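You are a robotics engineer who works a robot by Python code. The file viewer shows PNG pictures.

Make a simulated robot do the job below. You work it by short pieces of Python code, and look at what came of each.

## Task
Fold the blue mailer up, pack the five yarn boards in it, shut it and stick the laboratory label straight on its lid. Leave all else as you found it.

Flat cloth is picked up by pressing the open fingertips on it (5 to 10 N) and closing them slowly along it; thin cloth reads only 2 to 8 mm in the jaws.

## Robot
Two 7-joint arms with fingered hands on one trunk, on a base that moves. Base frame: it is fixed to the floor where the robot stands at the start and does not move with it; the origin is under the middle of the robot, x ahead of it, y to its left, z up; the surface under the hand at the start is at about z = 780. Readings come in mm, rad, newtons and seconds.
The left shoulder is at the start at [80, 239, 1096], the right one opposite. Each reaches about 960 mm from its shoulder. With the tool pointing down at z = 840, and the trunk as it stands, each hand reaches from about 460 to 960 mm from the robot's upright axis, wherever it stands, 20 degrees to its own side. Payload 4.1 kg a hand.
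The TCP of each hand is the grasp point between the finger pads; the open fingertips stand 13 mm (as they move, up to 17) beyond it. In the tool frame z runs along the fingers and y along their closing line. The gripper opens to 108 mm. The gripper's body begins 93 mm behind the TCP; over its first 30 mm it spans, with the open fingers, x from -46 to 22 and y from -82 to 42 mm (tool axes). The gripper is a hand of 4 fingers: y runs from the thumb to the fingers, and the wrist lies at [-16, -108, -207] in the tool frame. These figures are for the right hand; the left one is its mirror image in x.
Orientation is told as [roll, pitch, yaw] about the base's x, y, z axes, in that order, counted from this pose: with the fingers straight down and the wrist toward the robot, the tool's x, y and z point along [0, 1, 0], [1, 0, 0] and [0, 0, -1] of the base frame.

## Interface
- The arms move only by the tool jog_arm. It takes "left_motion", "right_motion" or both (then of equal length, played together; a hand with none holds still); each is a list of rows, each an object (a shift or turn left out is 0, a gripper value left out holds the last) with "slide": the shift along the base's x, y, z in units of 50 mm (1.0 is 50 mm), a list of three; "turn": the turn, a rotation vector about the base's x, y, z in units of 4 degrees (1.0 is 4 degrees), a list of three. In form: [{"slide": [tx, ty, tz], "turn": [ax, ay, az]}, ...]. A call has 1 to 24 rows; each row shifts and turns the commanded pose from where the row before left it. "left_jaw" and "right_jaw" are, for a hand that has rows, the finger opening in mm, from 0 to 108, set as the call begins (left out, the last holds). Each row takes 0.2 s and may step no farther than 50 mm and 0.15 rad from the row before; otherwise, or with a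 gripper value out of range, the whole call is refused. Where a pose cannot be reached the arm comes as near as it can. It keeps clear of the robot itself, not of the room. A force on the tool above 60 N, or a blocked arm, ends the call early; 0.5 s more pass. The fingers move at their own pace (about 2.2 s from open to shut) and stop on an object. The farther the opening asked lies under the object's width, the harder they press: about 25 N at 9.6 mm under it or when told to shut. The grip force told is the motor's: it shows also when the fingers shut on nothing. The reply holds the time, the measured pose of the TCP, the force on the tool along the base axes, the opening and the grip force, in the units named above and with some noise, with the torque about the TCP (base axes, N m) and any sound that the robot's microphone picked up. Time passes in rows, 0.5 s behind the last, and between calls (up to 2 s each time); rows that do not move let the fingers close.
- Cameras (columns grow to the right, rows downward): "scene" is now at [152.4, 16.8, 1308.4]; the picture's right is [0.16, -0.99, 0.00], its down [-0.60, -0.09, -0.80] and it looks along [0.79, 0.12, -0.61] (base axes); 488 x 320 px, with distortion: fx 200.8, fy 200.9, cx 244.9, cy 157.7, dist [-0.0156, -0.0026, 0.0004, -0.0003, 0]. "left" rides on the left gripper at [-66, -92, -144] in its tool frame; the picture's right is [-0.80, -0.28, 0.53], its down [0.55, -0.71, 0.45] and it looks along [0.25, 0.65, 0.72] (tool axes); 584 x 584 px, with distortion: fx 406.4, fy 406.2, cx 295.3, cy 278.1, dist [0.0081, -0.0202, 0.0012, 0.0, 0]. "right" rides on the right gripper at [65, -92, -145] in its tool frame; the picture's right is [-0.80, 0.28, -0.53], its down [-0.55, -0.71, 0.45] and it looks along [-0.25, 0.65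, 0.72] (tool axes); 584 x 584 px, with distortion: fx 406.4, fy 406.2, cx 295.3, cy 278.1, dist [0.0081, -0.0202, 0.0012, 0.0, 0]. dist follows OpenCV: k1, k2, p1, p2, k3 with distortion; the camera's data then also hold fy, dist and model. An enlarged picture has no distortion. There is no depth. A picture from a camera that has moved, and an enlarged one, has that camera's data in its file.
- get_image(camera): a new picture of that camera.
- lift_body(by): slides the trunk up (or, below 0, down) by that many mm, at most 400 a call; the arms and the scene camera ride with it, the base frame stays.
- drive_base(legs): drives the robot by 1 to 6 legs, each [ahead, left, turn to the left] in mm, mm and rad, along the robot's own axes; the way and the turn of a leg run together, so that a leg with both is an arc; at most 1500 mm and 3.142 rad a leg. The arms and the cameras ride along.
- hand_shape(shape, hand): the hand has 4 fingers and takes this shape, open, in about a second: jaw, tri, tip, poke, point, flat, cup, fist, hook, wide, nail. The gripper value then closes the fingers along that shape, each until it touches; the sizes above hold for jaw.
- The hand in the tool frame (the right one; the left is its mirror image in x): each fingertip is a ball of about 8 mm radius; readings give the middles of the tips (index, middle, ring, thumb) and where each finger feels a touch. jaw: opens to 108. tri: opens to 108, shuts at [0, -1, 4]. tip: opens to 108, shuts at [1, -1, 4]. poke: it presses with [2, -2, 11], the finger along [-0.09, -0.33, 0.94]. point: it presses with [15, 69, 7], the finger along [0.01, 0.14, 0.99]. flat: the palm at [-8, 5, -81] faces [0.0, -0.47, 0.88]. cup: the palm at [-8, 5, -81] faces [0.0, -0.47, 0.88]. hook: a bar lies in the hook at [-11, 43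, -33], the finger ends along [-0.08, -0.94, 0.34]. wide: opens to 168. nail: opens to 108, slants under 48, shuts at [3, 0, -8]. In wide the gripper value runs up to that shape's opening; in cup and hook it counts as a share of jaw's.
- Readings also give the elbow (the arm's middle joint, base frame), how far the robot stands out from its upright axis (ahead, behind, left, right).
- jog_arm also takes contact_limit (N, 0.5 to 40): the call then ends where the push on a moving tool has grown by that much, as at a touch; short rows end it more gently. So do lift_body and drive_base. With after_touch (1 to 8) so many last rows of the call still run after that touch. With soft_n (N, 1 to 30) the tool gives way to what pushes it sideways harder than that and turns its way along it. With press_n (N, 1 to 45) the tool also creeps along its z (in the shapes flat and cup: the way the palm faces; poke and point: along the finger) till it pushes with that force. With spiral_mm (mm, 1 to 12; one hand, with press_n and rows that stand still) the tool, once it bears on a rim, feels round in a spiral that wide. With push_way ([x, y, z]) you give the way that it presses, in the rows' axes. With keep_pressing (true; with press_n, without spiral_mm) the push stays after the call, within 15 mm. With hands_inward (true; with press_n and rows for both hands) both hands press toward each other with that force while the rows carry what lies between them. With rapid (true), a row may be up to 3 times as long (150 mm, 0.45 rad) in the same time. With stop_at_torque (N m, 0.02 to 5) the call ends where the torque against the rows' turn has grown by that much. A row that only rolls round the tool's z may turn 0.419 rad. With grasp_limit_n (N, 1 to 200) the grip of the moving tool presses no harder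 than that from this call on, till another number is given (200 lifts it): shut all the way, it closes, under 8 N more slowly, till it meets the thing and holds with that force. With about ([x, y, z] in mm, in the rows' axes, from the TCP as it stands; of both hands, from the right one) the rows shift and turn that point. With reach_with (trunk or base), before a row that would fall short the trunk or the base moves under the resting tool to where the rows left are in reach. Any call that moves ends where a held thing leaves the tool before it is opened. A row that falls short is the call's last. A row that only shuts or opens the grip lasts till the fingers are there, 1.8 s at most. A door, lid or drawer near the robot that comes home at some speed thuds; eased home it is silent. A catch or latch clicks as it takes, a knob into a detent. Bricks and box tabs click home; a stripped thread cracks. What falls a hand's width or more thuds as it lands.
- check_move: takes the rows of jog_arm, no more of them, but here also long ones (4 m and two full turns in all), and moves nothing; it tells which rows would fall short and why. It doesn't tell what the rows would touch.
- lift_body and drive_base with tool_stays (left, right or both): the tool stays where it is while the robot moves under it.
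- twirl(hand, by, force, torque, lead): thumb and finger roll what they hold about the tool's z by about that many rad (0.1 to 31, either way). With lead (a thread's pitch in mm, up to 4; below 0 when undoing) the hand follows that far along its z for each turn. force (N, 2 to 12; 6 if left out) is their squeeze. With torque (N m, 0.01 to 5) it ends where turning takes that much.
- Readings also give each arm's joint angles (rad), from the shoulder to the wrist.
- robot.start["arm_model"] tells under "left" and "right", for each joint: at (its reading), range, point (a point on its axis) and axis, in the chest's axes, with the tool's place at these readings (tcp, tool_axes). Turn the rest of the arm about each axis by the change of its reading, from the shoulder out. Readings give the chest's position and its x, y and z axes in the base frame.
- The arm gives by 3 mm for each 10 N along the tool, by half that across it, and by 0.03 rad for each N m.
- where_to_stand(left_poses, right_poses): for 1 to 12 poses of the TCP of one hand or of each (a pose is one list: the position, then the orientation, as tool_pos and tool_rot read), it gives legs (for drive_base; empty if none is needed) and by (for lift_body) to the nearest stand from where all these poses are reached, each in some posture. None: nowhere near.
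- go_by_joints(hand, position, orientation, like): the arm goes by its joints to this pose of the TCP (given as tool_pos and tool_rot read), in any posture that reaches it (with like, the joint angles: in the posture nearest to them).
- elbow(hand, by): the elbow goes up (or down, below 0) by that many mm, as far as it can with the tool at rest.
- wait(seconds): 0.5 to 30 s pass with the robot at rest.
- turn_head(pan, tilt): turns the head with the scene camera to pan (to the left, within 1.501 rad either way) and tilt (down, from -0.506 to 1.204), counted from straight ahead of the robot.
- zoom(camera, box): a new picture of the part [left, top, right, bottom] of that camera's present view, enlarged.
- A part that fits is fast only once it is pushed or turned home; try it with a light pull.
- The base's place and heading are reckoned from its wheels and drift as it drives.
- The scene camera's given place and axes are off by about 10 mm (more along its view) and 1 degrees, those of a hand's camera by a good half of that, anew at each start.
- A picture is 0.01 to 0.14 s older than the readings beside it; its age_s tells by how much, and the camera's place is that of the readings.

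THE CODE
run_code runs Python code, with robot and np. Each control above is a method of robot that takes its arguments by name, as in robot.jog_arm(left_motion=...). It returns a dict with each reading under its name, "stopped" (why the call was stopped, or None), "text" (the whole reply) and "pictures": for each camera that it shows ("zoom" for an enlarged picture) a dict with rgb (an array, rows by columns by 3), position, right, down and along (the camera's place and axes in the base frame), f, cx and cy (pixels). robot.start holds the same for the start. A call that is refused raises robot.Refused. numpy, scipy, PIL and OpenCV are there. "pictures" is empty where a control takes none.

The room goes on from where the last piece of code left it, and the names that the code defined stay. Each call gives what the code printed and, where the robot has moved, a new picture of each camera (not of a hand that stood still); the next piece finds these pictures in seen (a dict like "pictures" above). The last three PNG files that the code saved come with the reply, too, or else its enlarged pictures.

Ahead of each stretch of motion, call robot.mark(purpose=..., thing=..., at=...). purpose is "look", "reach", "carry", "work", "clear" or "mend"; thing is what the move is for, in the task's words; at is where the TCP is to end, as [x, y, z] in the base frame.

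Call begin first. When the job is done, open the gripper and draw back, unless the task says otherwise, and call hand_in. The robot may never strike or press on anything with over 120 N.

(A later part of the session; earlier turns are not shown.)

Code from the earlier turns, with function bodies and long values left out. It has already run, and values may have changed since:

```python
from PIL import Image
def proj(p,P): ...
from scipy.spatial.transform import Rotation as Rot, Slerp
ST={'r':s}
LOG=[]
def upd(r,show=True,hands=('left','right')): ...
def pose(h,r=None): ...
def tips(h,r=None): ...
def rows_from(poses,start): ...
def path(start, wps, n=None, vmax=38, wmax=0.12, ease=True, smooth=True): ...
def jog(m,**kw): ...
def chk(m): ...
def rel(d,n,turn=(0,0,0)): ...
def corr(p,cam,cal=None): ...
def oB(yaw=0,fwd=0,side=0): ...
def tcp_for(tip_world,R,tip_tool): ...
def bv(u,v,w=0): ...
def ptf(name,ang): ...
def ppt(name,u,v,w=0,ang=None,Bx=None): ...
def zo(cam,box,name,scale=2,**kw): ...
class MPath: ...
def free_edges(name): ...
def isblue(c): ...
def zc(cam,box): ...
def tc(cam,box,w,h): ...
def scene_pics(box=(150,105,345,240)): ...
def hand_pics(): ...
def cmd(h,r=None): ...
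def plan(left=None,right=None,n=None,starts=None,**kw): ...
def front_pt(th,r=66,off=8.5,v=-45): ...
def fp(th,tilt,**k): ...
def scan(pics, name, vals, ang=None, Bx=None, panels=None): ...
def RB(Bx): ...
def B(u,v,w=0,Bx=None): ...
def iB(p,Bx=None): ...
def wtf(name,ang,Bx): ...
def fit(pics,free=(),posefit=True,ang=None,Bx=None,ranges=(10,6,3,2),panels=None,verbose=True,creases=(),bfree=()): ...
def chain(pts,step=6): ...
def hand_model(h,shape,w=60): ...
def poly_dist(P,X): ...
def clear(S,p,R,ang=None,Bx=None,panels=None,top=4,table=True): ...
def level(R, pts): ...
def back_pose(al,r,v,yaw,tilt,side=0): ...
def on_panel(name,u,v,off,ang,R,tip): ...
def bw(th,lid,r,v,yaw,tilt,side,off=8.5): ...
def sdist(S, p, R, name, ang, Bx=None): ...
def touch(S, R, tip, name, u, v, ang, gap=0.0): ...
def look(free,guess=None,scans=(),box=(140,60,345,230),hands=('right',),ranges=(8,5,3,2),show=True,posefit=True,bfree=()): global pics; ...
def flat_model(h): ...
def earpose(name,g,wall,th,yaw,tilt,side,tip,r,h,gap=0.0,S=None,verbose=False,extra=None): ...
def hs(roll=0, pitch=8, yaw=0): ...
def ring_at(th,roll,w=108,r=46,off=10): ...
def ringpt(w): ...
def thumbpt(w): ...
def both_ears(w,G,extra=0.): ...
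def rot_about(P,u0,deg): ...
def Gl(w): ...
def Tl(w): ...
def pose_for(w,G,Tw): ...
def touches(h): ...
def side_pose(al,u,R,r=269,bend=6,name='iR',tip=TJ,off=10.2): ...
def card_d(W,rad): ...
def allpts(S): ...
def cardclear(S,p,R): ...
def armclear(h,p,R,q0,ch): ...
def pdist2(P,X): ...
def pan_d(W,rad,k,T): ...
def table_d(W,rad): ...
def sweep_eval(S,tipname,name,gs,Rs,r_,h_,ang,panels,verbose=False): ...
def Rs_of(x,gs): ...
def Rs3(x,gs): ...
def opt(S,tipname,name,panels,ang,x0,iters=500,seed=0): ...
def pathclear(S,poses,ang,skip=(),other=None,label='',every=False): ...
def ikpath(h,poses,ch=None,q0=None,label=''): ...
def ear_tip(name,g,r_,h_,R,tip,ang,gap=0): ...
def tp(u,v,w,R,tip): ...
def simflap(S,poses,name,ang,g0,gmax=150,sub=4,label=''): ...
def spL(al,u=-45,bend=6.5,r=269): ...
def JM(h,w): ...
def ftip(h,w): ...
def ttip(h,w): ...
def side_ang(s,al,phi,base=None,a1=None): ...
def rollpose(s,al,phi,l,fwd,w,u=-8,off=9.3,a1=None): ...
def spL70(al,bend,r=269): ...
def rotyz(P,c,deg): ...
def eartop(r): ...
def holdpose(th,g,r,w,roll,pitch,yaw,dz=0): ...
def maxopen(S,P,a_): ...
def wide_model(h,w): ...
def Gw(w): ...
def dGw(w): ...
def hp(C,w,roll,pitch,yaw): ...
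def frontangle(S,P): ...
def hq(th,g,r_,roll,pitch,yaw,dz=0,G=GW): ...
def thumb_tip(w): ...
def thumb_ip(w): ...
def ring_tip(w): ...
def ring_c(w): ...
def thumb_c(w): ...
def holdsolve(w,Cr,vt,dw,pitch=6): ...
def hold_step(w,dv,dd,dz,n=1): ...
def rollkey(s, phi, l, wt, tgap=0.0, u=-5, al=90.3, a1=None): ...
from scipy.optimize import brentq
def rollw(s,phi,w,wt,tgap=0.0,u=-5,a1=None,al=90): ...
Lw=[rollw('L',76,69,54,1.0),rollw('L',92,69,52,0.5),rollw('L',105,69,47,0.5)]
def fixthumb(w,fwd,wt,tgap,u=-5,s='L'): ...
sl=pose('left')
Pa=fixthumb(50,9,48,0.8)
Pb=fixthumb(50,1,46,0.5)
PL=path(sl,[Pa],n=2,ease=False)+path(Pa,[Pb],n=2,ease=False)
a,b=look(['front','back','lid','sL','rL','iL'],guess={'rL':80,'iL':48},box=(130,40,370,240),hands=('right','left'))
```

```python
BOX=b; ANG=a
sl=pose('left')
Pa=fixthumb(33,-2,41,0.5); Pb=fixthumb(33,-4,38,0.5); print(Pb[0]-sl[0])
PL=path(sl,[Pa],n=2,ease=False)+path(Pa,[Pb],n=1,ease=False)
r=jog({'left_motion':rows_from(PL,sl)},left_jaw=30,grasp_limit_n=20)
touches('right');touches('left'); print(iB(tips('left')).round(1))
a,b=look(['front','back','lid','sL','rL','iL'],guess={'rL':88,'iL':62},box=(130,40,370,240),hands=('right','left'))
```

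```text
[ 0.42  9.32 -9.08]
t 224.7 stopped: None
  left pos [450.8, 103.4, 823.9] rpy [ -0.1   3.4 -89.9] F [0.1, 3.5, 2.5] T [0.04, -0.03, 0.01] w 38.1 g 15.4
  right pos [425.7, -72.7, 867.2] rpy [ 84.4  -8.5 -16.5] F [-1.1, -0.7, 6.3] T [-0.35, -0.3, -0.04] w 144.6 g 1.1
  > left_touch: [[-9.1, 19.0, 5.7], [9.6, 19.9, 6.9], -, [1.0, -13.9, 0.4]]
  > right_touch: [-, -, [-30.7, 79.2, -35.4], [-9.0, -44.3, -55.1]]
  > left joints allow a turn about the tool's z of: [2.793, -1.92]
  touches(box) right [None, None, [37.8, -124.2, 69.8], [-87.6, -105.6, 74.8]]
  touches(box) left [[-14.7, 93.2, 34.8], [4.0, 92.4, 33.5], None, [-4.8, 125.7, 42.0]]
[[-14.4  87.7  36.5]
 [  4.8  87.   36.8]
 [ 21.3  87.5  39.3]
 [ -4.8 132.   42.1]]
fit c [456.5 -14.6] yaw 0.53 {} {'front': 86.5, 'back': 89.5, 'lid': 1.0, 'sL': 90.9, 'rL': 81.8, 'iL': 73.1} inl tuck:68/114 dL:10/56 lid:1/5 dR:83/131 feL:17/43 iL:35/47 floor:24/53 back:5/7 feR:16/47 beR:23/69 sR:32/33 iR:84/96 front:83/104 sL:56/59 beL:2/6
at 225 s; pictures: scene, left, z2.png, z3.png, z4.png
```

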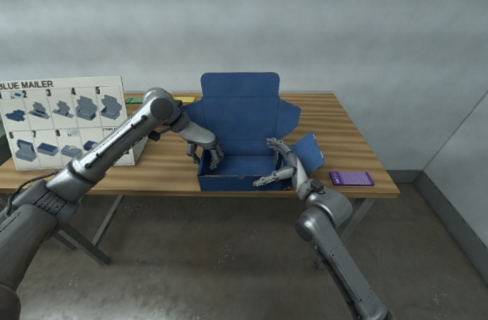

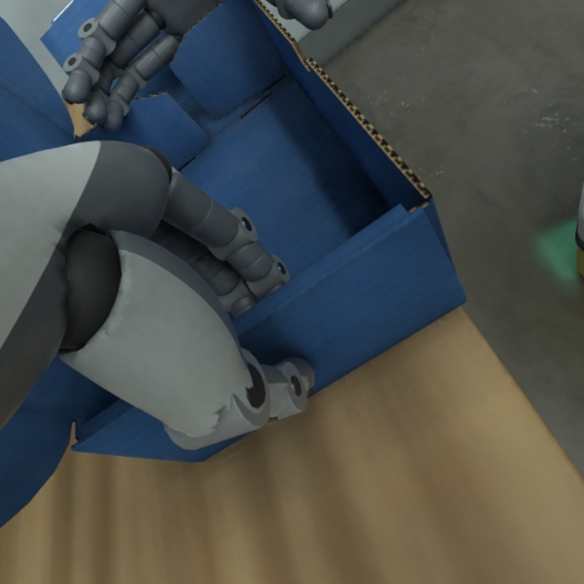

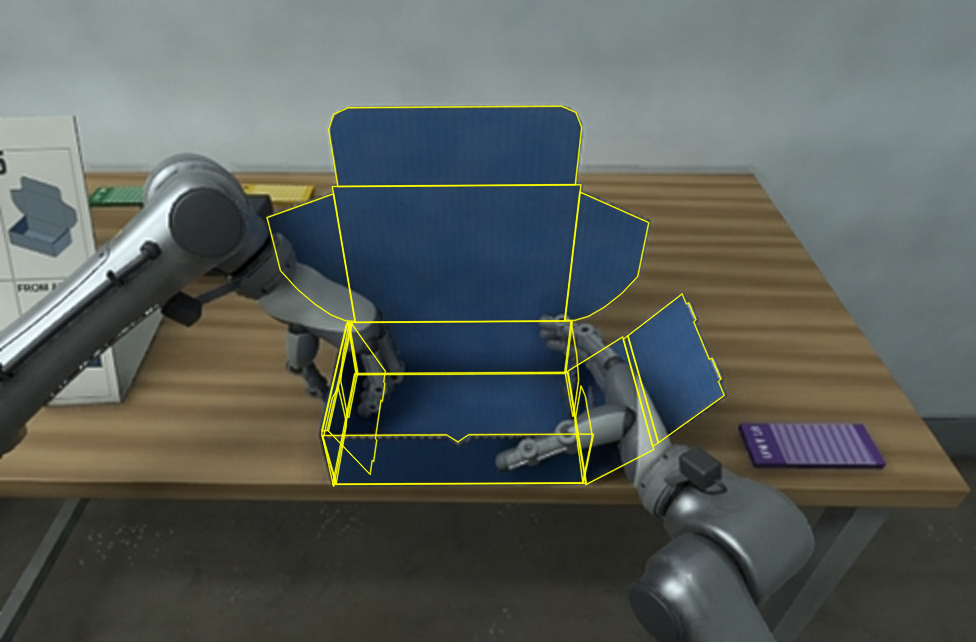

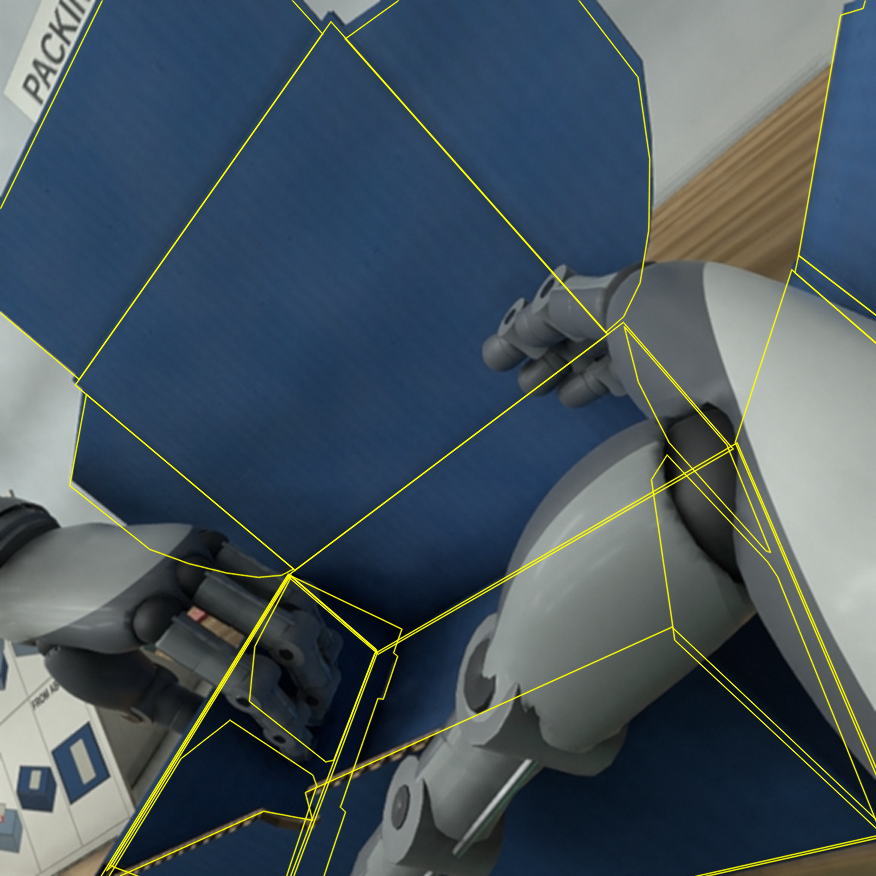

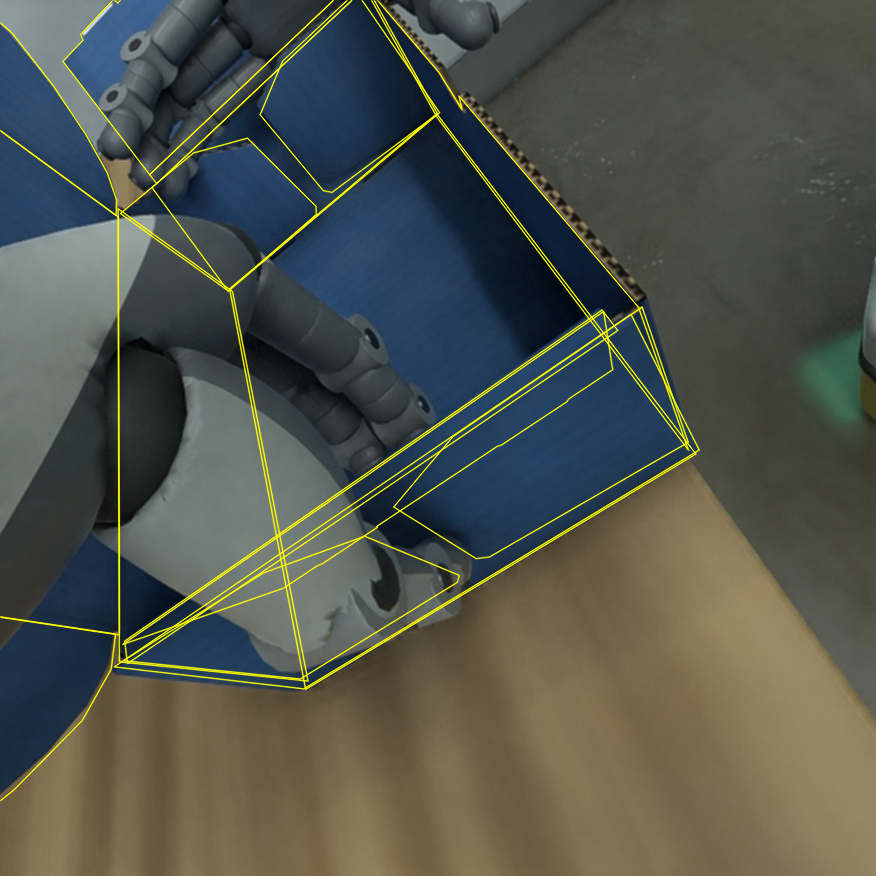

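```python
BOX=b; ANG=a
a,b=look(['front','back','lid','sL','rL','iL','beR','feR','sR'],box=(130,40,370,240),hands=('right','left'),bfree=('roll','pitch','z'),show=False)
zo('scene',[175,130,275,200],'z2.png',ang=a,Bx=b)
zo('left',[150,150,500,500],'z3.png',scale=1.5,ang=a,Bx=b)
print(ST['r']['left_fingertips'],iB(tips('left'),b).round(1))
```

```text
fit c [456.6 -15.6] yaw 0.65 {'roll': 0.1, 'pitch': 0.2, 'z': 782.8} {'front': 86.6, 'back': 90.0, 'lid': 0.6, 'sL': 89.8, 'rL': 95.8, 'iL': 62.7, 'beR': 93.8, 'feR': 83.4, 'sR': 42.5} inl lid:7/11 tuck:132/144 dL:41/56 dR:121/135 feL:10/47 sL:52/64 iL:28/36 floor:29/43 back:3/7 feR:52/64 beR:74/86 sR:31/34 iR:80/96 front:84/105 beL:0/3
[[-8.8, 24.4, 3.7], [10.4, 25.1, 3.3], [26.9, 24.5, 0.8], [1.0, -20.2, 0.7]] [[-13.4  95.1  35.9]
 [  5.8  94.2  36.1]
 [ 22.3  94.4  38.6]
 [ -3.1 139.3  41.4]]
at 225 s; pictures: z2.png, z3.png
```

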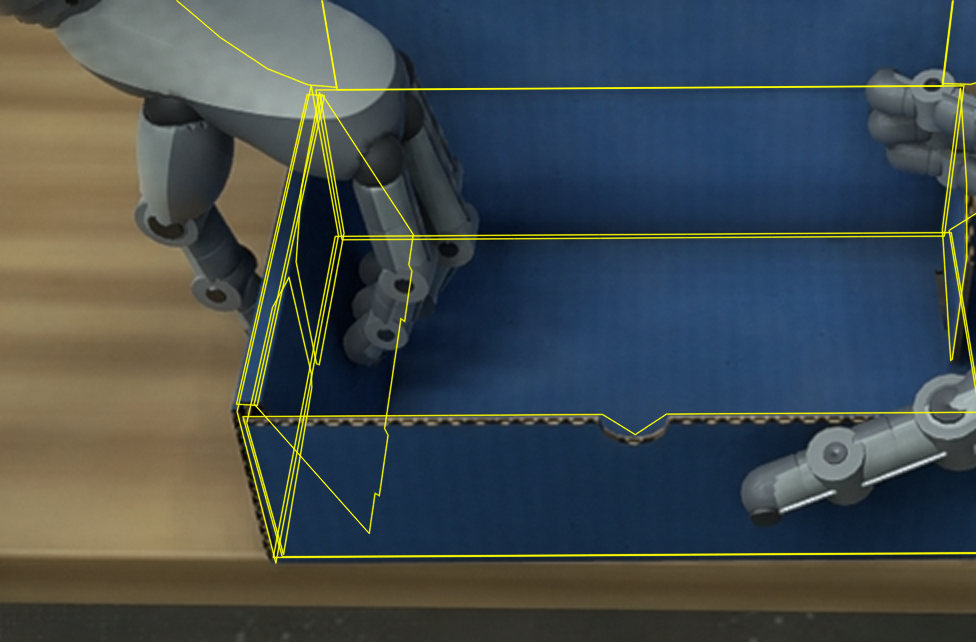

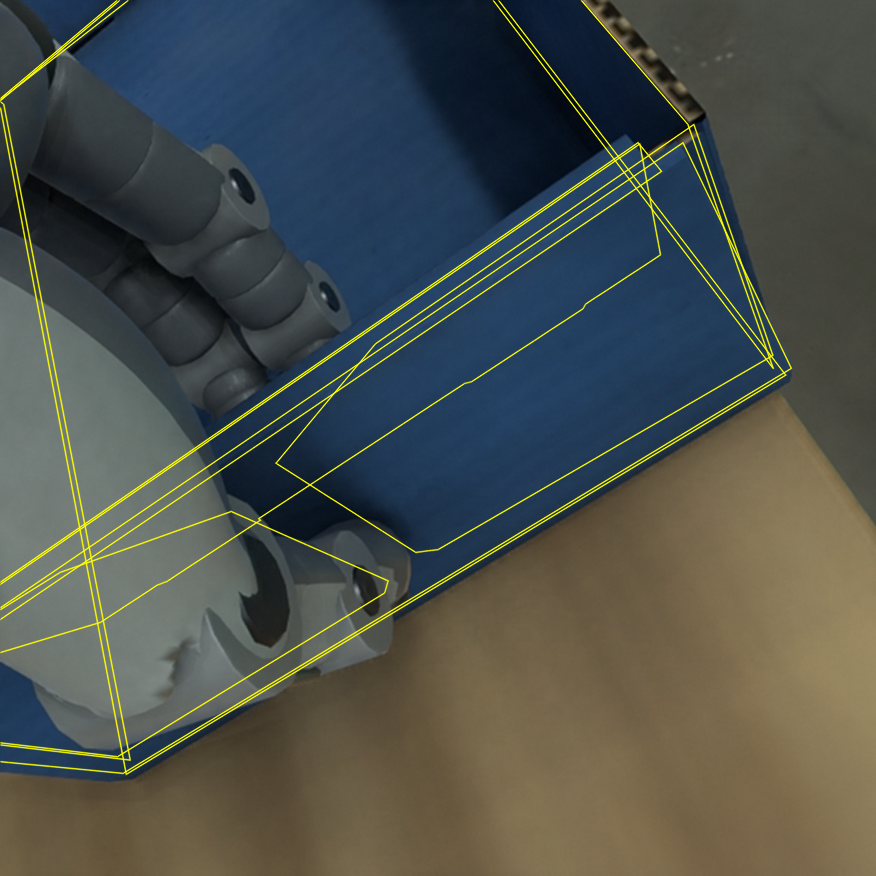

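```python
BOX=dict(b); BOX.update(roll=0,pitch=0,z=782.3); ANG=a
g=robot.get_image(camera='left'); print(g['text'])
```

```text
taken
at 225 s; pictures: none, as the robot has not moved
```

```python
r=upd(robot.wait(seconds=0.5)); touches('left'); touches('right'); print(r['left_fingertips'],iB(tips('left')).round(1))
```

```text
t 225.5 stopped: None
  left pos [451.8, 101.8, 823.4] rpy [ -0.1   3.4 -89.9] F [0.0, -0.4, 1.5] T [0.01, 0.01, 0.01] w 26.6 g 3.1
  right pos [425.0, -75.0, 868.7] rpy [ 84.5  -8.6 -16.6] F [-0.5, 0.0, 6.6] T [-0.37, -0.4, -0.04] w 129.8 g 0.0
  > left_mean force: [0.52, 1.26, 2.55]
  > left_touch: [[-9.4, 15.2, 6.0], -, [27.0, 12.9, 2.6], [-0.1, -9.0, 2.0]]
  > right_mean force: [-0.45, -0.27, 7.88]
  > right_touch: [-, -, [-31.5, 69.4, -26.8], [-10.2, -42.3, -53.8]]
  touches(box) left [[-13.1, 102.7, 34.2], None, [23.4, 104.5, 37.7], [-3.5, 126.5, 39.6]]
  touches(box) right [None, None, [28.5, -109.0, 68.3], [-87.7, -98.9, 75.1]]
[[-9.1, 20.9, 4.1], [10.3, 22.0, 4.3], [27.0, 20.2, 0.7], [-0.1, -15.7, 1.3]] [[-12.8  96.9  35.8]
 [  6.6  95.6  35.5]
 [ 23.3  97.1  39.2]
 [ -3.5 133.2  40.7]]
at 226 s; pictures: scene, right, left
```

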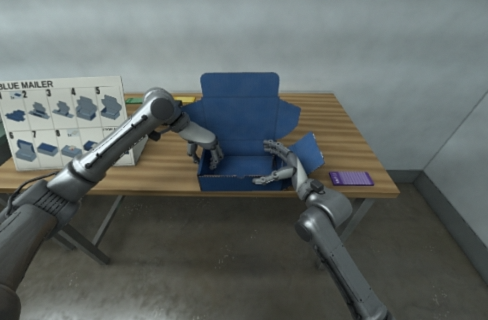

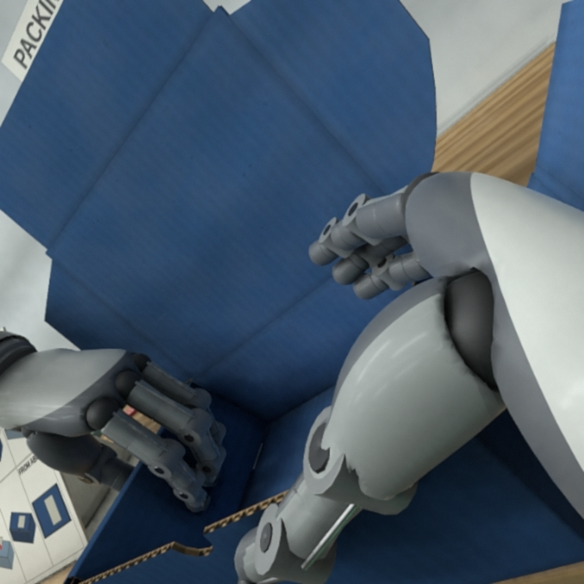

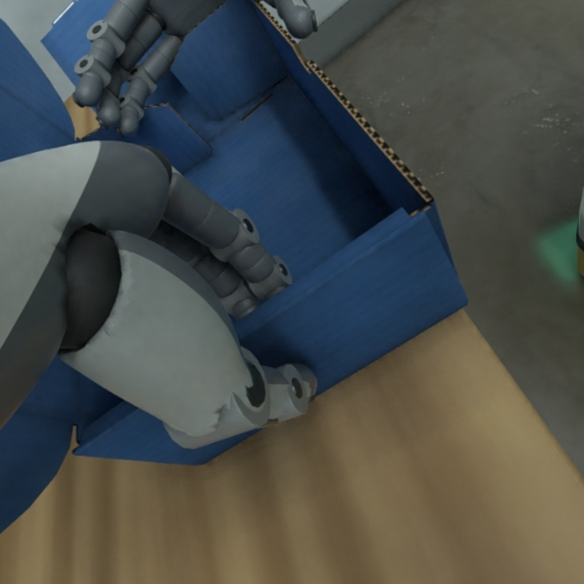

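```python
robot.mark(purpose='work',thing='left inner wall of the blue mailer',at=[float(x) for x in pose('left')[0]+bv(0,6,-8)])
r=jog({'left_motion':rel(bv(0,5.5,-4),2)+rel(bv(0,0.5,-4),2)+rel((0,0,0),3)},left_jaw=0,grasp_limit_n=30)
touches('right');touches('left'); print(r['left_fingertips'],iB(tips('left')).round(1))
a,b=look(['front','back','lid','sL','rL','iL','beR','feR','sR'],guess={'rL':85,'iL':92,'beR':103},box=(130,40,370,240),hands=('right','left'),show=False)
zo('scene',[175,130,275,200],'z2.png',ang=a,Bx=b)
pz=zc('right',[60,340,320,583]); Image.fromarray(np.asarray(pz['rgb']).astype(np.uint8)).save('z3.png')
```

```text
t 226.3 stopped: stopped in row 1 (right hand): the held thing left the tool; the commanded pose is now the measured one
  left pos [451.5, 101.4, 822.1] rpy [ -0.2   3.2 -89.8] F [0.2, -1.3, -0.1] T [-0.13, 0.03, 0.0] w 22.3 g 23.6
  right pos [423.6, -74.0, 869.0] rpy [ 84.4  -8.8 -16.5] F [-2.2, 1.4, 3.5] T [-0.2, -0.21, 0.04] w 142.4 g 0.1
  > left_touch: [[-8.9, 14.3, 5.1], [8.1, 14.0, 7.1], [27.0, 11.3, 2.6], [0.3, -7.7, 2.6]]
  > right_touch: [-, -, [-35.5, 81.1, -39.8], -]
  > left joints allow a turn about the tool's z of: [2.793, -1.92]
  > stopped in row 1 (right hand): the held thing left the tool; the commanded pose is now the measured one
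  touches(box) right [None, None, [34.8, -124.2, 68.0], None]
  touches(box) left [[-12.8, 103.1, 33.9], [4.2, 103.4, 31.9], [23.1, 105.7, 36.5], [-3.5, 124.9, 37.6]]
[[-7.7, 19.8, 3.7], [10.1, 18.7, 3.2], [27.6, 16.7, -0.4], [0.1, -14.8, 1.9]] [[-11.7  97.5  35. ]
 [  6.1  98.5  35.5]
 [ 23.7 100.1  39.2]
 [ -3.6 131.9  38.7]]
fit c [463.2 -17.7] yaw 4.07 {} {'front': 86.2, 'back': 89.6, 'lid': 0.9, 'sL': 89.5, 'rL': 110.2, 'iL': 68.4, 'beR': 89.1, 'feR': 84.2, 'sR': 42.7} inl lid:5/11 tuck:103/147 dL:27/61 dR:103/128 floor:45/54 front:95/148 feL:37/63 sL:55/66 iL:22/32 back:5/9 feR:68/79 beR:42/67 sR:23/25 iR:74/100 beL:3/5
at 228 s; pictures: scene, right, left, z2.png, z3.png
```

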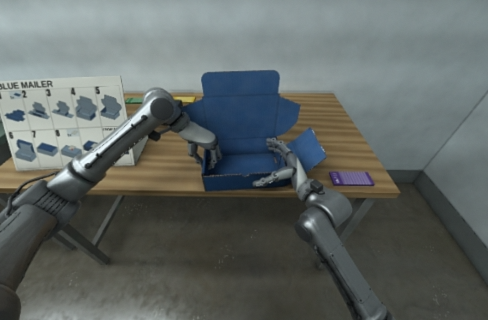

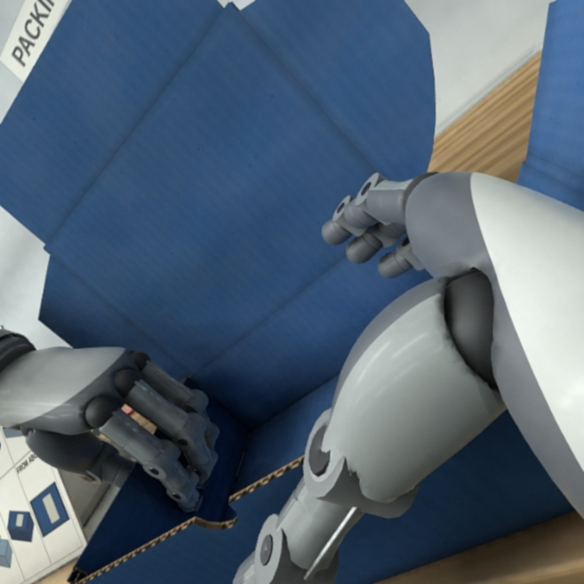

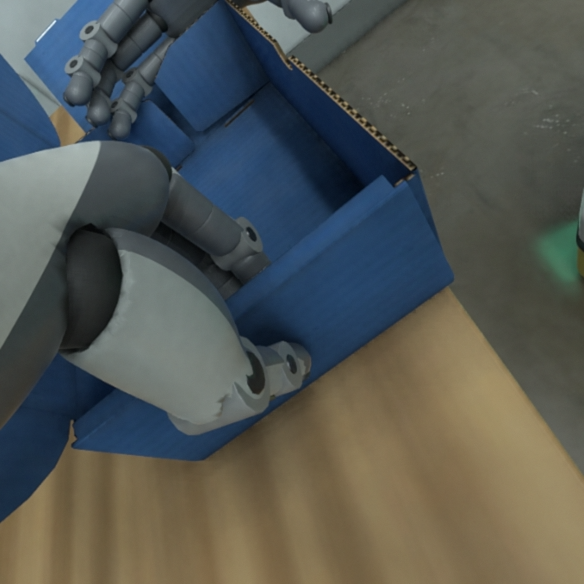

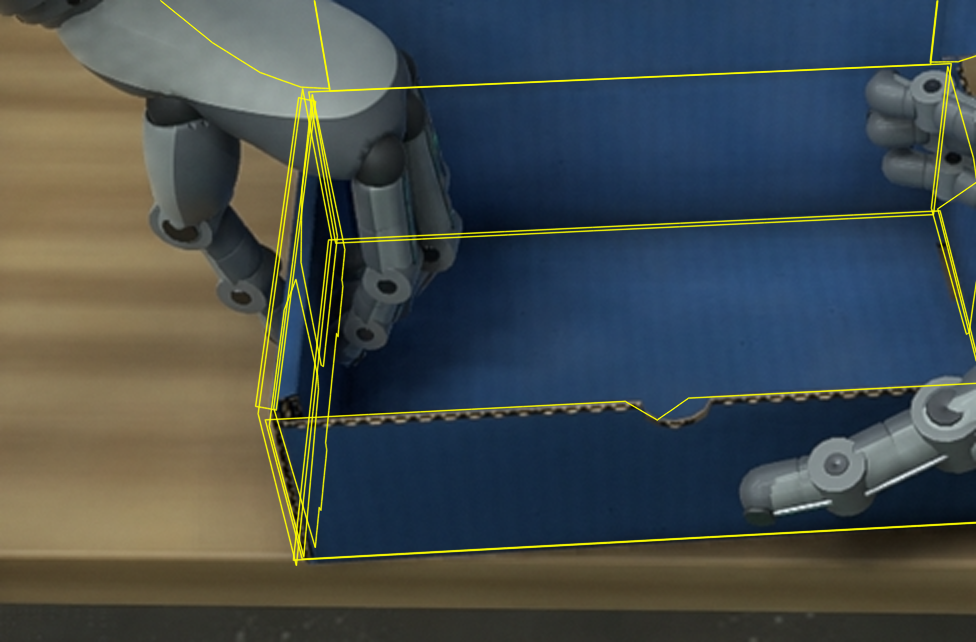

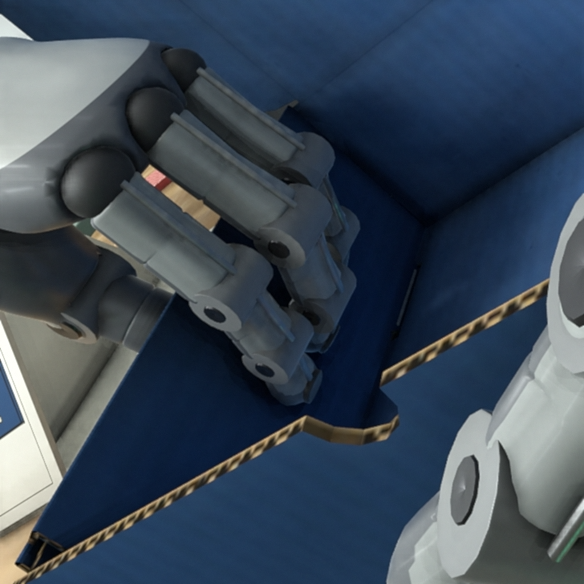

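```python
r=upd(robot.wait(seconds=0.5)); print(r['text'][-300:])
BOX=b; ANG=a; ANG.update(rL=85,iL=95,sL=90,beL=90,feL=90)
BOX['c']=BOX['c']+[1,-3]
a,b=look(['front','back','lid','sL','beR','feR','sR'],box=(130,40,370,240),hands=('right','left'),ranges=(10,6,3,2),bfree=('roll','z'))
BOX=b;ANG=a
touches('left'); touches('right'); print(r['left_fingertips'],iB(tips('left')).round(1))
```

```text
t 228.7 stopped: None
  left pos [451.6, 101.2, 822.0] rpy [ -0.2   3.3 -89.8] F [-0.7, 0.2, -0.4] T [-0.07, -0.01, 0.03] w 12.9 g 25.5
  right pos [425.8, -73.5, 866.9] rpy [ 84.3  -8.4 -16.7] F [-0.6, -0.7, 1.3] T [-0.09, -0.05, 0.02] w 144.5 g 0.0
  > left_mean force: [0.1, -0.48, -0.07]
  > left_touch: [[-9.6, 8.0, 3.5], [8.9, 6.7, 3.3], [26.0, 4.6, -1.2], [-0.7, -1.8, -0.3]]
  > right_mean force: [-0.3, -0.09, 1.12]
  > right_touch: [-, -, [-38.1, 78.2, -46.0], -]
-360.1, 719.3]
trunk travel left (down, up): [-598.0, 342.0]
robot x, y, heading: [-157.8, -40.8, 0.001]
stands out: [674.0, 289.0, 521.0, 391.0]
chest position: [-152.5, -39.5, 1090.8]
chest axes: [[1.0, -0.0003, -0.0035], [0.0003, 1.0, -0.0004], [0.0035, 0.0004, 1.0]]
head pan, tilt: [0.002, 0.75]
fit c [463.5 -22.1] yaw 4.65 {'roll': 0.2, 'z': 783.4} {'front': 85.6, 'back': 89.4, 'lid': 1.2, 'sL': 89.7, 'beR': 87.0, 'feR': 89.8, 'sR': 42.7} inl lid:7/12 tuck:143/144 dL:33/56 dR:105/136 floor:32/52 front:99/146 feL:11/38 sL:54/62 iL:25/51 back:5/9 feR:52/72 beR:35/73 sR:22/26 iR:80/94 beL:2/7
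  touches(box) left [[-12.0, 116.9, 34.2], [6.5, 116.8, 34.5], [23.7, 117.3, 39.0], [-2.4, 125.8, 38.5]]
  touches(box) right [None, None, [16.8, -124.1, 62.3], None]
[[-7.9, 13.5, 4.6], [10.5, 12.1, 2.8], [27.3, 12.0, -1.1], [-1.2, -7.2, 0.7]] [[-10.8 111.4  32.8]
 [  7.7 111.3  34.7]
 [ 24.4 109.9  38.5]
 [ -2.5 131.3  37.8]]
at 229 s; pictures: scene, z2.png, z3.png, z4.png
```

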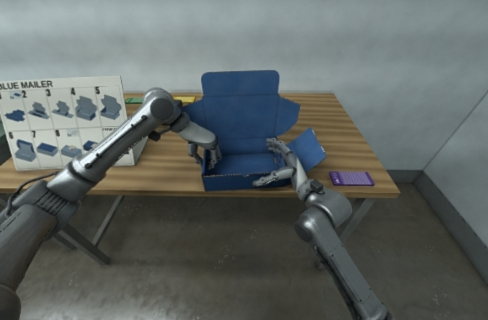

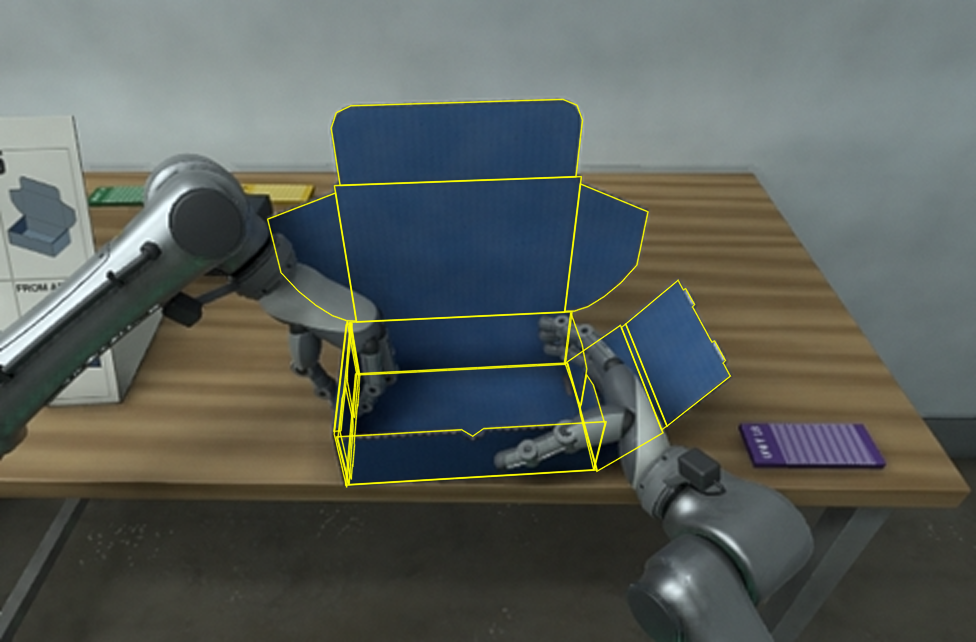

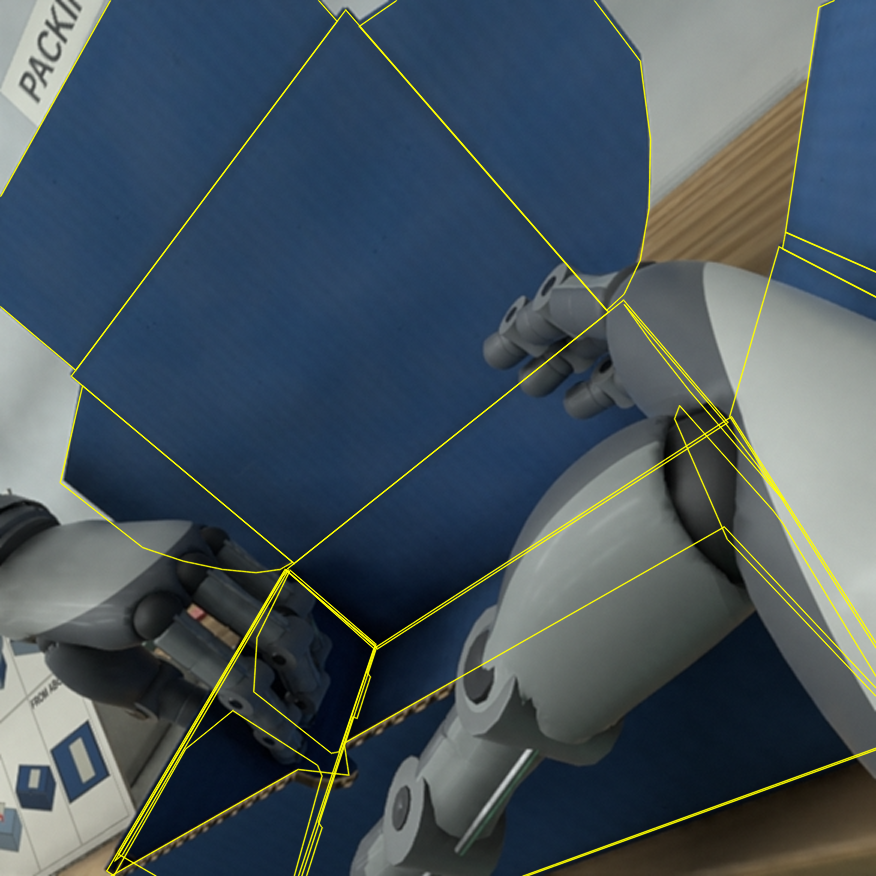

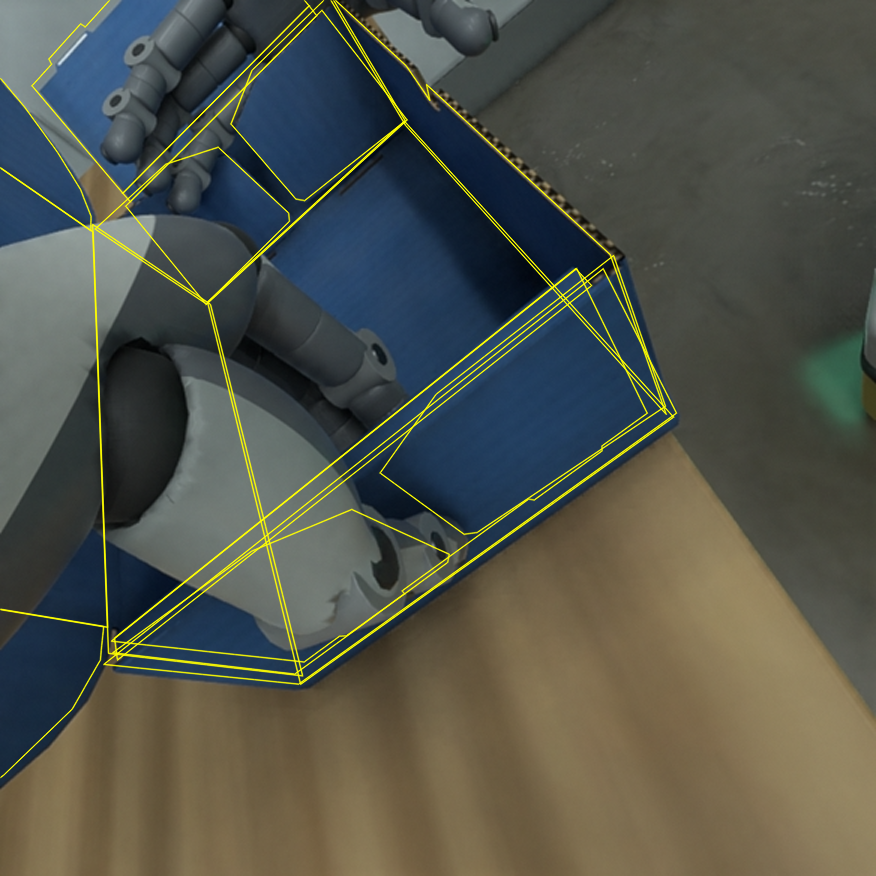

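```python
pfull=corr(robot.get_image(camera='right')['pictures']['right'],'right')
uv=proj(pfull,B(43,118,0))[0]; print(uv)
pz=zc('right',[uv[0]-50,uv[1]-50,uv[0]+50,uv[1]+50]); im=np.asarray(pz['rgb']).astype(np.float32)
Image.fromarray(np.clip((im/255)**0.55*255,0,255).astype(np.uint8)).save('t1.png')
psf=corr(robot.get_image(camera='scene')['pictures']['scene'],'scene'); uv=proj(psf,B(0,118,20))[0]
pz=zc('scene',[uv[0]-30,uv[1]-25,uv[0]+45,uv[1]+25]); im=np.asarray(pz['rgb']).astype(np.float32)
Image.fromarray(np.clip((im/255)**0.55*255,0,255).astype(np.uint8)).resize((976,650),Image.BICUBIC).save('t2.png')
for L_ in LOG[-4:]: print([k for k in L_ if 'sound' in k or 'hear' in k or 'click' in k], 'click' in L_['text'])
```

```text
[241.69 464.73]
[] False
[] False
[] False
[] False
at 229 s; pictures: t1.png, t2.png
```

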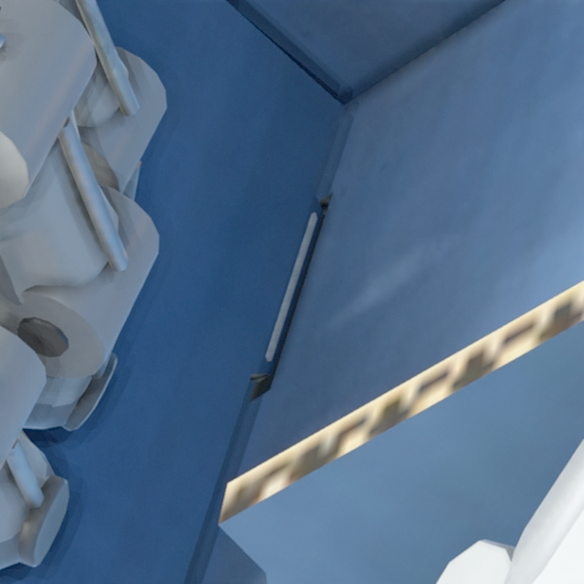

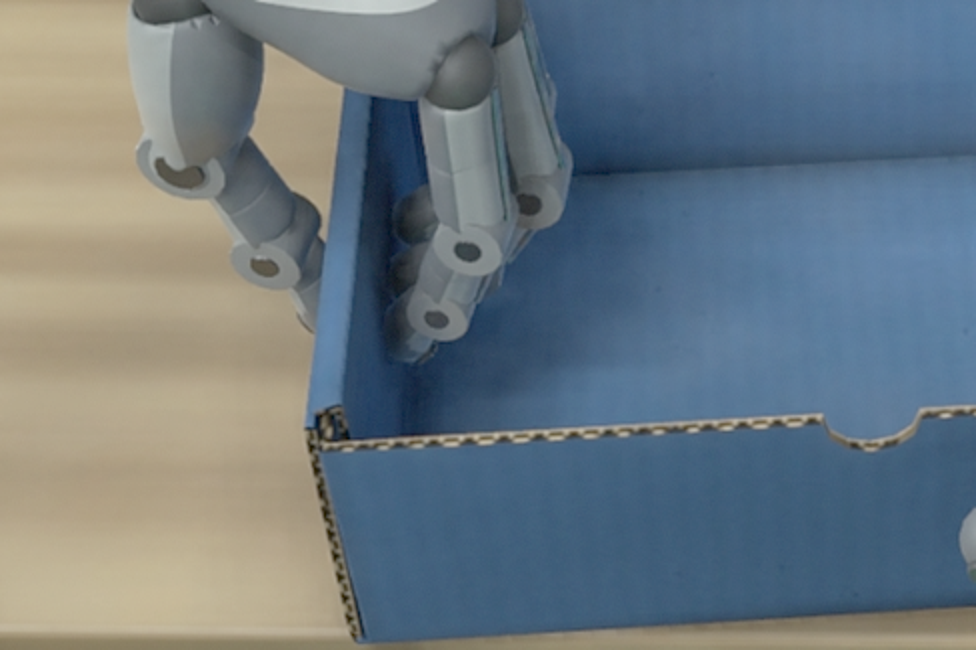

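```python
BOX.update(roll=0,z=782.3)
robot.mark(purpose='work',thing='tabs of the left inner wall of the blue mailer',at=[float(x) for x in pose('left')[0]+[0,0,-8]])
r=jog({'left_motion':rel((0,0,-8),4)})
print(r['text'][:200]); touches('left'); touches('right')
pfull=corr(robot.get_image(camera='right')['pictures']['right'],'right')
uv=proj(pfull,B(43,118,0))[0]
pz=zc('right',[uv[0]-50,uv[1]-50,uv[0]+50,uv[1]+50]); im=np.asarray(pz['rgb']).astype(np.float32)
Image.fromarray(np.clip((im/255)**0.55*255,0,255).astype(np.uint8)).save('t1.png')
```

```text
t 229.9 stopped: None
  left pos [450.4, 101.5, 819.6] rpy [ -0.1   3.  -89.8] F [-0.3, 0.4, 12.4] T [-0.12, -0.02, 0.01] w 12.7 g 25.6
  right pos [423.6, -73.7, 867.3] rpy [ 84.5  -8.3 -16.7] F [-0.6, -1.2, -0.4] T [0.0, -0.01, -0.03] w 144.5 g 0.1
  > left_touch: [[-8.0, 8.1, 3.4], [9.6, 7.1, 2.7], [26.9, 5.0, -0.9], [-1.1, -2.6, -0.1]]
  > left joints allow a turn about the tool's z of: [2.793, -1.92]
clock: 229.9
left_tool_pos: [450.4, 101.5, 819.6]
left_tool_rot: [-0.002, 0.052, -1.568]
left_ft_force: [-0.3, 0.4, 12.4]
left_ft_torque: [-0.12, -0.02, 0.01]
left_width: 12.7
left_grasp_force: 25.6
l
  touches(box) left [[-11.6, 117.0, 33.5], [6.0, 116.5, 34.2], [23.4, 117.1, 37.9], [-3.9, 126.9, 37.5]]
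  touches(box) right []
at 230 s; pictures: scene, t1.png
```

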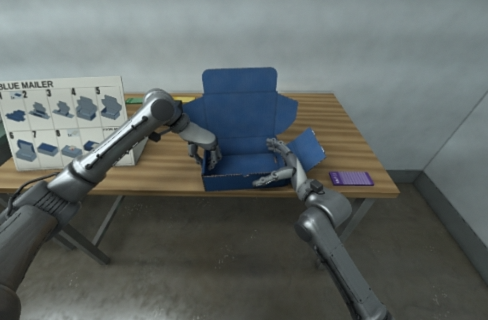

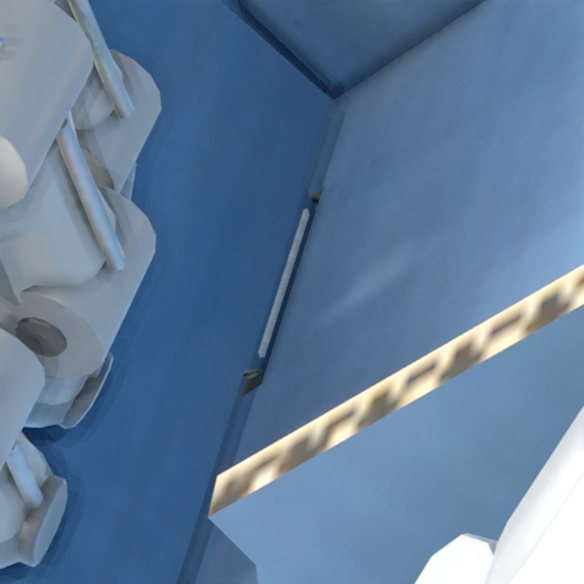

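```python
r=jog({'left_motion':rel((0,0,-9),4)})
touches('left'); print([l for l in r['text'].split('\n') if 'sound' in l or 'click' in l])
def tabpic(cam,u,v,name,hw=50):
    pfull=corr(robot.get_image(camera=cam)['pictures'][cam],cam); uv=proj(pfull,B(u,v,0))[0]
    W_,H_=(583,583) if cam!='scene' else (487,319); hh=hw if cam!='scene' else hw*0.655
    x0=np.clip(uv[0]-hw,0,W_-2*hw); y0=np.clip(uv[1]-hh,0,H_-2*hh)
    pz=zc(cam,[x0,y0,x0+2*hw,y0+2*hh]); im=np.asarray(pz['rgb']).astype(np.float32)
    I=Image.fromarray(np.clip((im/255)**0.55*255,0,255).astype(np.uint8))
    if cam=='scene': I=I.resize((I.width*2,I.height*2),Image.BICUBIC)
    I.save(name); return pz
tabpic('right',43,118,'t1.png');
```

```text
t 231.2 stopped: None
  left pos [452.0, 100.7, 818.3] rpy [  0.5   3.  -90.1] F [1.7, 1.4, 28.1] T [-0.07, 0.01, 0.05] w 13.1 g 25.3
  right pos [423.2, -73.9, 867.5] rpy [ 84.5  -8.3 -16.7] F [-0.4, 0.1, 0.7] T [-0.03, 0.0, 0.01] w 144.5 g 0.1
  > left_touch: [[-9.1, 8.3, 2.7], [9.1, 6.0, 2.1], [27.2, 4.6, -1.4], [-1.0, -1.5, 0.7]]
  > left joints allow a turn about the tool's z of: [2.793, -1.92]
  > heard: click, click
  touches(box) left [[-11.2, 115.9, 32.8], [7.1, 116.7, 33.7], [25.2, 116.4, 37.4], [-2.4, 124.9, 35.4]]
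['heard: click, click']
at 231 s; pictures: scene, t1.png
```

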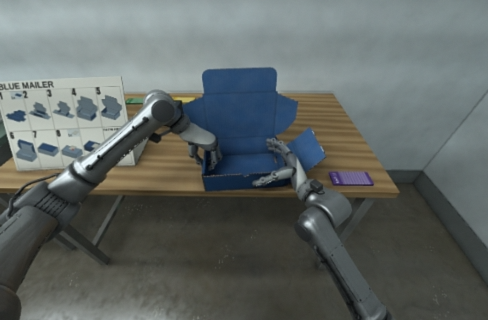

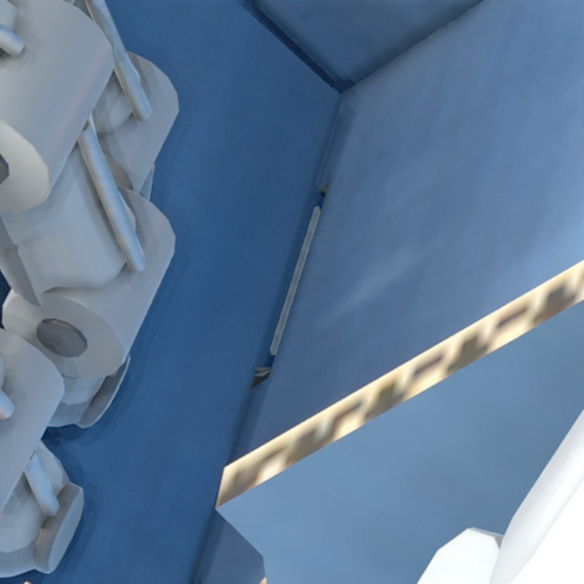

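```python
ANG.update(rL=90,iL=90,sL=90,beL=90,feL=90)
a,b=look(['front','back','lid','dR','dL','beR','feR','sR','iR'],box=(130,40,370,240),hands=('right',),show=False)
BOX=b;ANG=a
S145=wide_model('right',145); sr=cmd('right')
print(iB(tips('right')).round(0))
Ri=hs(0,6,-14); It=np.array([8.5,80,-9.0])
def negflap(S,P,name,ang):
    A=allpts(S); names=np.concatenate([[k]*len(v) for k,v in S.items()]); W=A[:,:3]@P[1].T+P[0]; a_=dict(ang)
    for g in np.arange(-70,ang[name]+0.1,1.):
        a_[name]=g; T=wtf(name,a_,BOX); d=pan_d(W,A[:,3],name,T)
        if d.min()<0: j=d.argmin(); return g,str(names[j]),((W[j]-T[1])@T[0]).round(0)
    return None
Rw=[(sr[0]+[0,-4,26],hs(4,6,-18)),tp(40,-150,152,Ri,It),tp(66,-160,156,Ri,It),tp(90,-160,156,Ri,It),tp(106,-155,156,Ri,It)]
for P in Rw: print(negflap(S145,P,'dR',ANG))
PR=path(sr,Rw,n=12)
pathclear(S145,PR,ANG,skip=('dR',),label='R'); ikpath('right',PR)
```

```text
fit c [465.1 -22.1] yaw 4.5 {} {'front': 84.7, 'back': 84.3, 'lid': 0.8, 'dR': 11.3, 'dL': -0.4, 'beR': 92.4, 'feR': 89.0, 'sR': 43.0, 'iR': 1.8} inl lid:3/12 tuck:158/162 dL:25/61 dR:97/123 floor:30/36 front:94/113 feL:6/31 sL:26/32 iL:20/52 back:6/7 feR:27/29 beR:22/40 sR:25/25 iR:77/82 beL:2/5
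[[  23.  -84.  107.]
 [  26.  -86.   88.]
 [  28.  -92.   70.]
 [-118.  -26.   66.]]
None
None
None
(np.float64(-7.0), 'ring', array([ 203., -167.,    7.]))
(np.float64(-28.0), 'middle', array([ 221., -156.,    7.]))
R [(0, 3.4, 'ring', 'feR'), (1, 12.7, 'ring', 'feR'), (2, 16.1, 'palm', 'iR'), (3, 9.3, 'palm', 'iR'), (4, -1.7, 'palm', 'iR'), (5, -12.9, 'palm', 'iR'), (6, -11.3, 'palm', 'iR'), (7, -8.0, 'palm', 'iR'), (8, -5.5, 'palm', 'iR'), (9, -4.2, 'palm', 'iR'), (10, -5.2, 'palm', 'iR'), (11, -6.5, 'palm', 'iR')]
 right end q [ 0.37  0.6  -0.37  2.03  0.83 -0.55  1.48] worst margin,idx,err (np.float64(0.28), 4, np.float64(0.0)) forearm-card 616
at 231 s; pictures: 951_zoom.png, 952_zoom.png, 953_zoom.png
```

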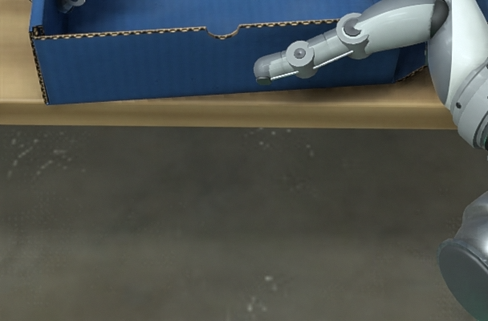

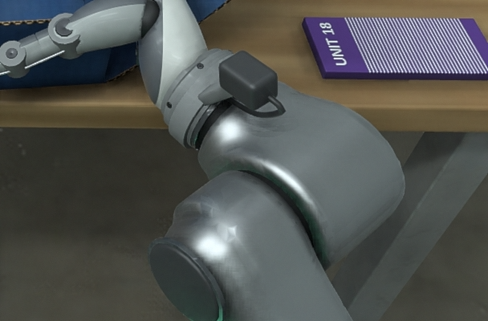

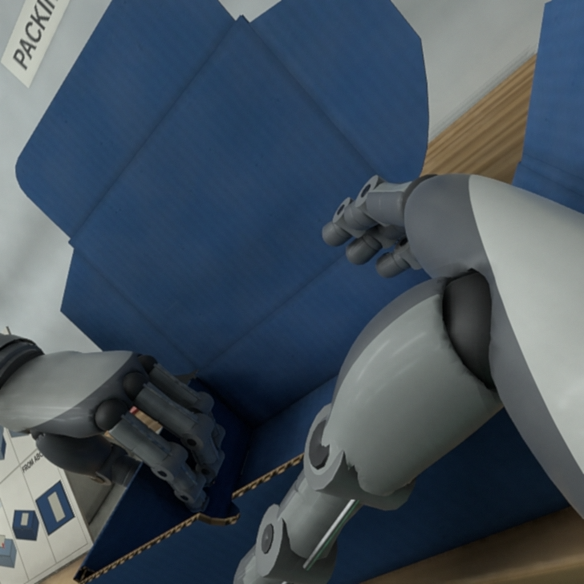

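```python
for al in (55,60,65,70,75,80,90):
    a_=side_ang('R',al,12,a1=9); P=np.array([ppt('iR',u_,-v_,w_,a_) for u_,v_ in np.linspace((78.7,209),(75.7,283.7),12) for w_ in (0,-2.2)])
    print(al,round(float(pan_d(P,0,'dR',wtf('dR',a_,BOX)).min()),1),end='; ')
print()
F70=ftip('right',70); S70R=JM('right',70); sr=cmd('right')
startR=rollpose('R',43,8,62,52,70,off=16,u=-2)
Rs=Slerp([0,1],Rot.from_matrix([sr[1],startR[1]])); Rf_=lambda t: Rs(t).as_matrix()
Rw=[(sr[0]+[0,-3,42],Rf_(0.06)),(B(-30,-125,168),Rf_(0.25)),(B(-22,-215,165),Rf_(0.58)),(B(-8,-278,118),Rf_(0.88)),(startR[0]+bv(0,-10,16),Rf_(0.98)),startR]
PR=path(sr,Rw,n=22)
pathclear(S145,PR[:4],ANG,label='R wide'); pathclear(S70R,PR[2:],ANG,label='R70'); ikpath('right',PR)
m={'right_motion':rows_from(PR,sr),'left_motion':rel((0,0,8),3)+rel((0,0,0),19)}; print(max(np.linalg.norm(r_['turn'])*4 for r_ in m['right_motion']))
print(startR[0],(allpts(S70R)[:,:3]@startR[1].T+startR[0]-np.c_[np.zeros((len(allpts(S70R)),2)),allpts(S70R)[:,3]])[:,2].min())
chk(m);
```

```text
55 22.9; 60 10.1; 65 4.4; 70 4.5; 75 5.0; 80 5.3; 90 7.3; 
R wide [(0, 10.0, 'ring', 'feR'), (1, 26.1, 'palm', 'iR'), (2, 25.9, 'palm', 'iR'), (3, 15.0, 'palm', 'iR')]
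R70 [(0, 25.9, 'palm', 'iR'), (1, 15.0, 'palm', 'iR'), (2, 7.6, 'palm', 'iR'), (3, 14.2, 'palm', 'iR'), (4, 26.5, 'palm', 'iR'), (5, 27.6, 'thumb', 'iR'), (6, 23.2, 'thumb', 'iR'), (7, 16.6, 'thumb', 'iR'), (8, 9.6, 'thumb', 'iR'), (9, 5.3, 'thumb', 'iR'), (10, 2.8, 'thumb', 'iR'), (11, 5.7, 'thumb', 'iR'), (12, 19.5, 'thumb', 'iR'), (13, 35.0, 'thumb', 'iR'), (14, 42.7, 'ring', 'iR'), (15, 35.7, 'ring', 'iR'), (16, 25.1, 'ring', 'iR'), (17, 10.3, 'index', 'iR'), (18, 8.0, 'middle', 'iR'), (19, 4.7, 'middle', 'iR')]
 right end q [ 0.94  0.94 -1.33  0.91  0.02  1.52  1.09] worst margin,idx,err (np.float64(0.32), 2, np.float64(0.0)) forearm-card 616
4.806371720877742
[ 484.08 -289.31  845.04] 801.6975587603788
every row is in reach
left fingertips at the last pose, as now bent (base frame): [[442.0, 90.0, 810.0], [461.0, 90.0, 811.0], [478.0, 92.0, 814.0], [450.0, 110.0, 813.0]]
right fingertips at the last pose, as now bent (base frame): [[474.0, -248.0, 913.0], [492.0, -246.0, 913.0], [511.0, -247.0, 916.0], [499.0, -340.0, 787.0]]
at 231 s; pictures: scene
```

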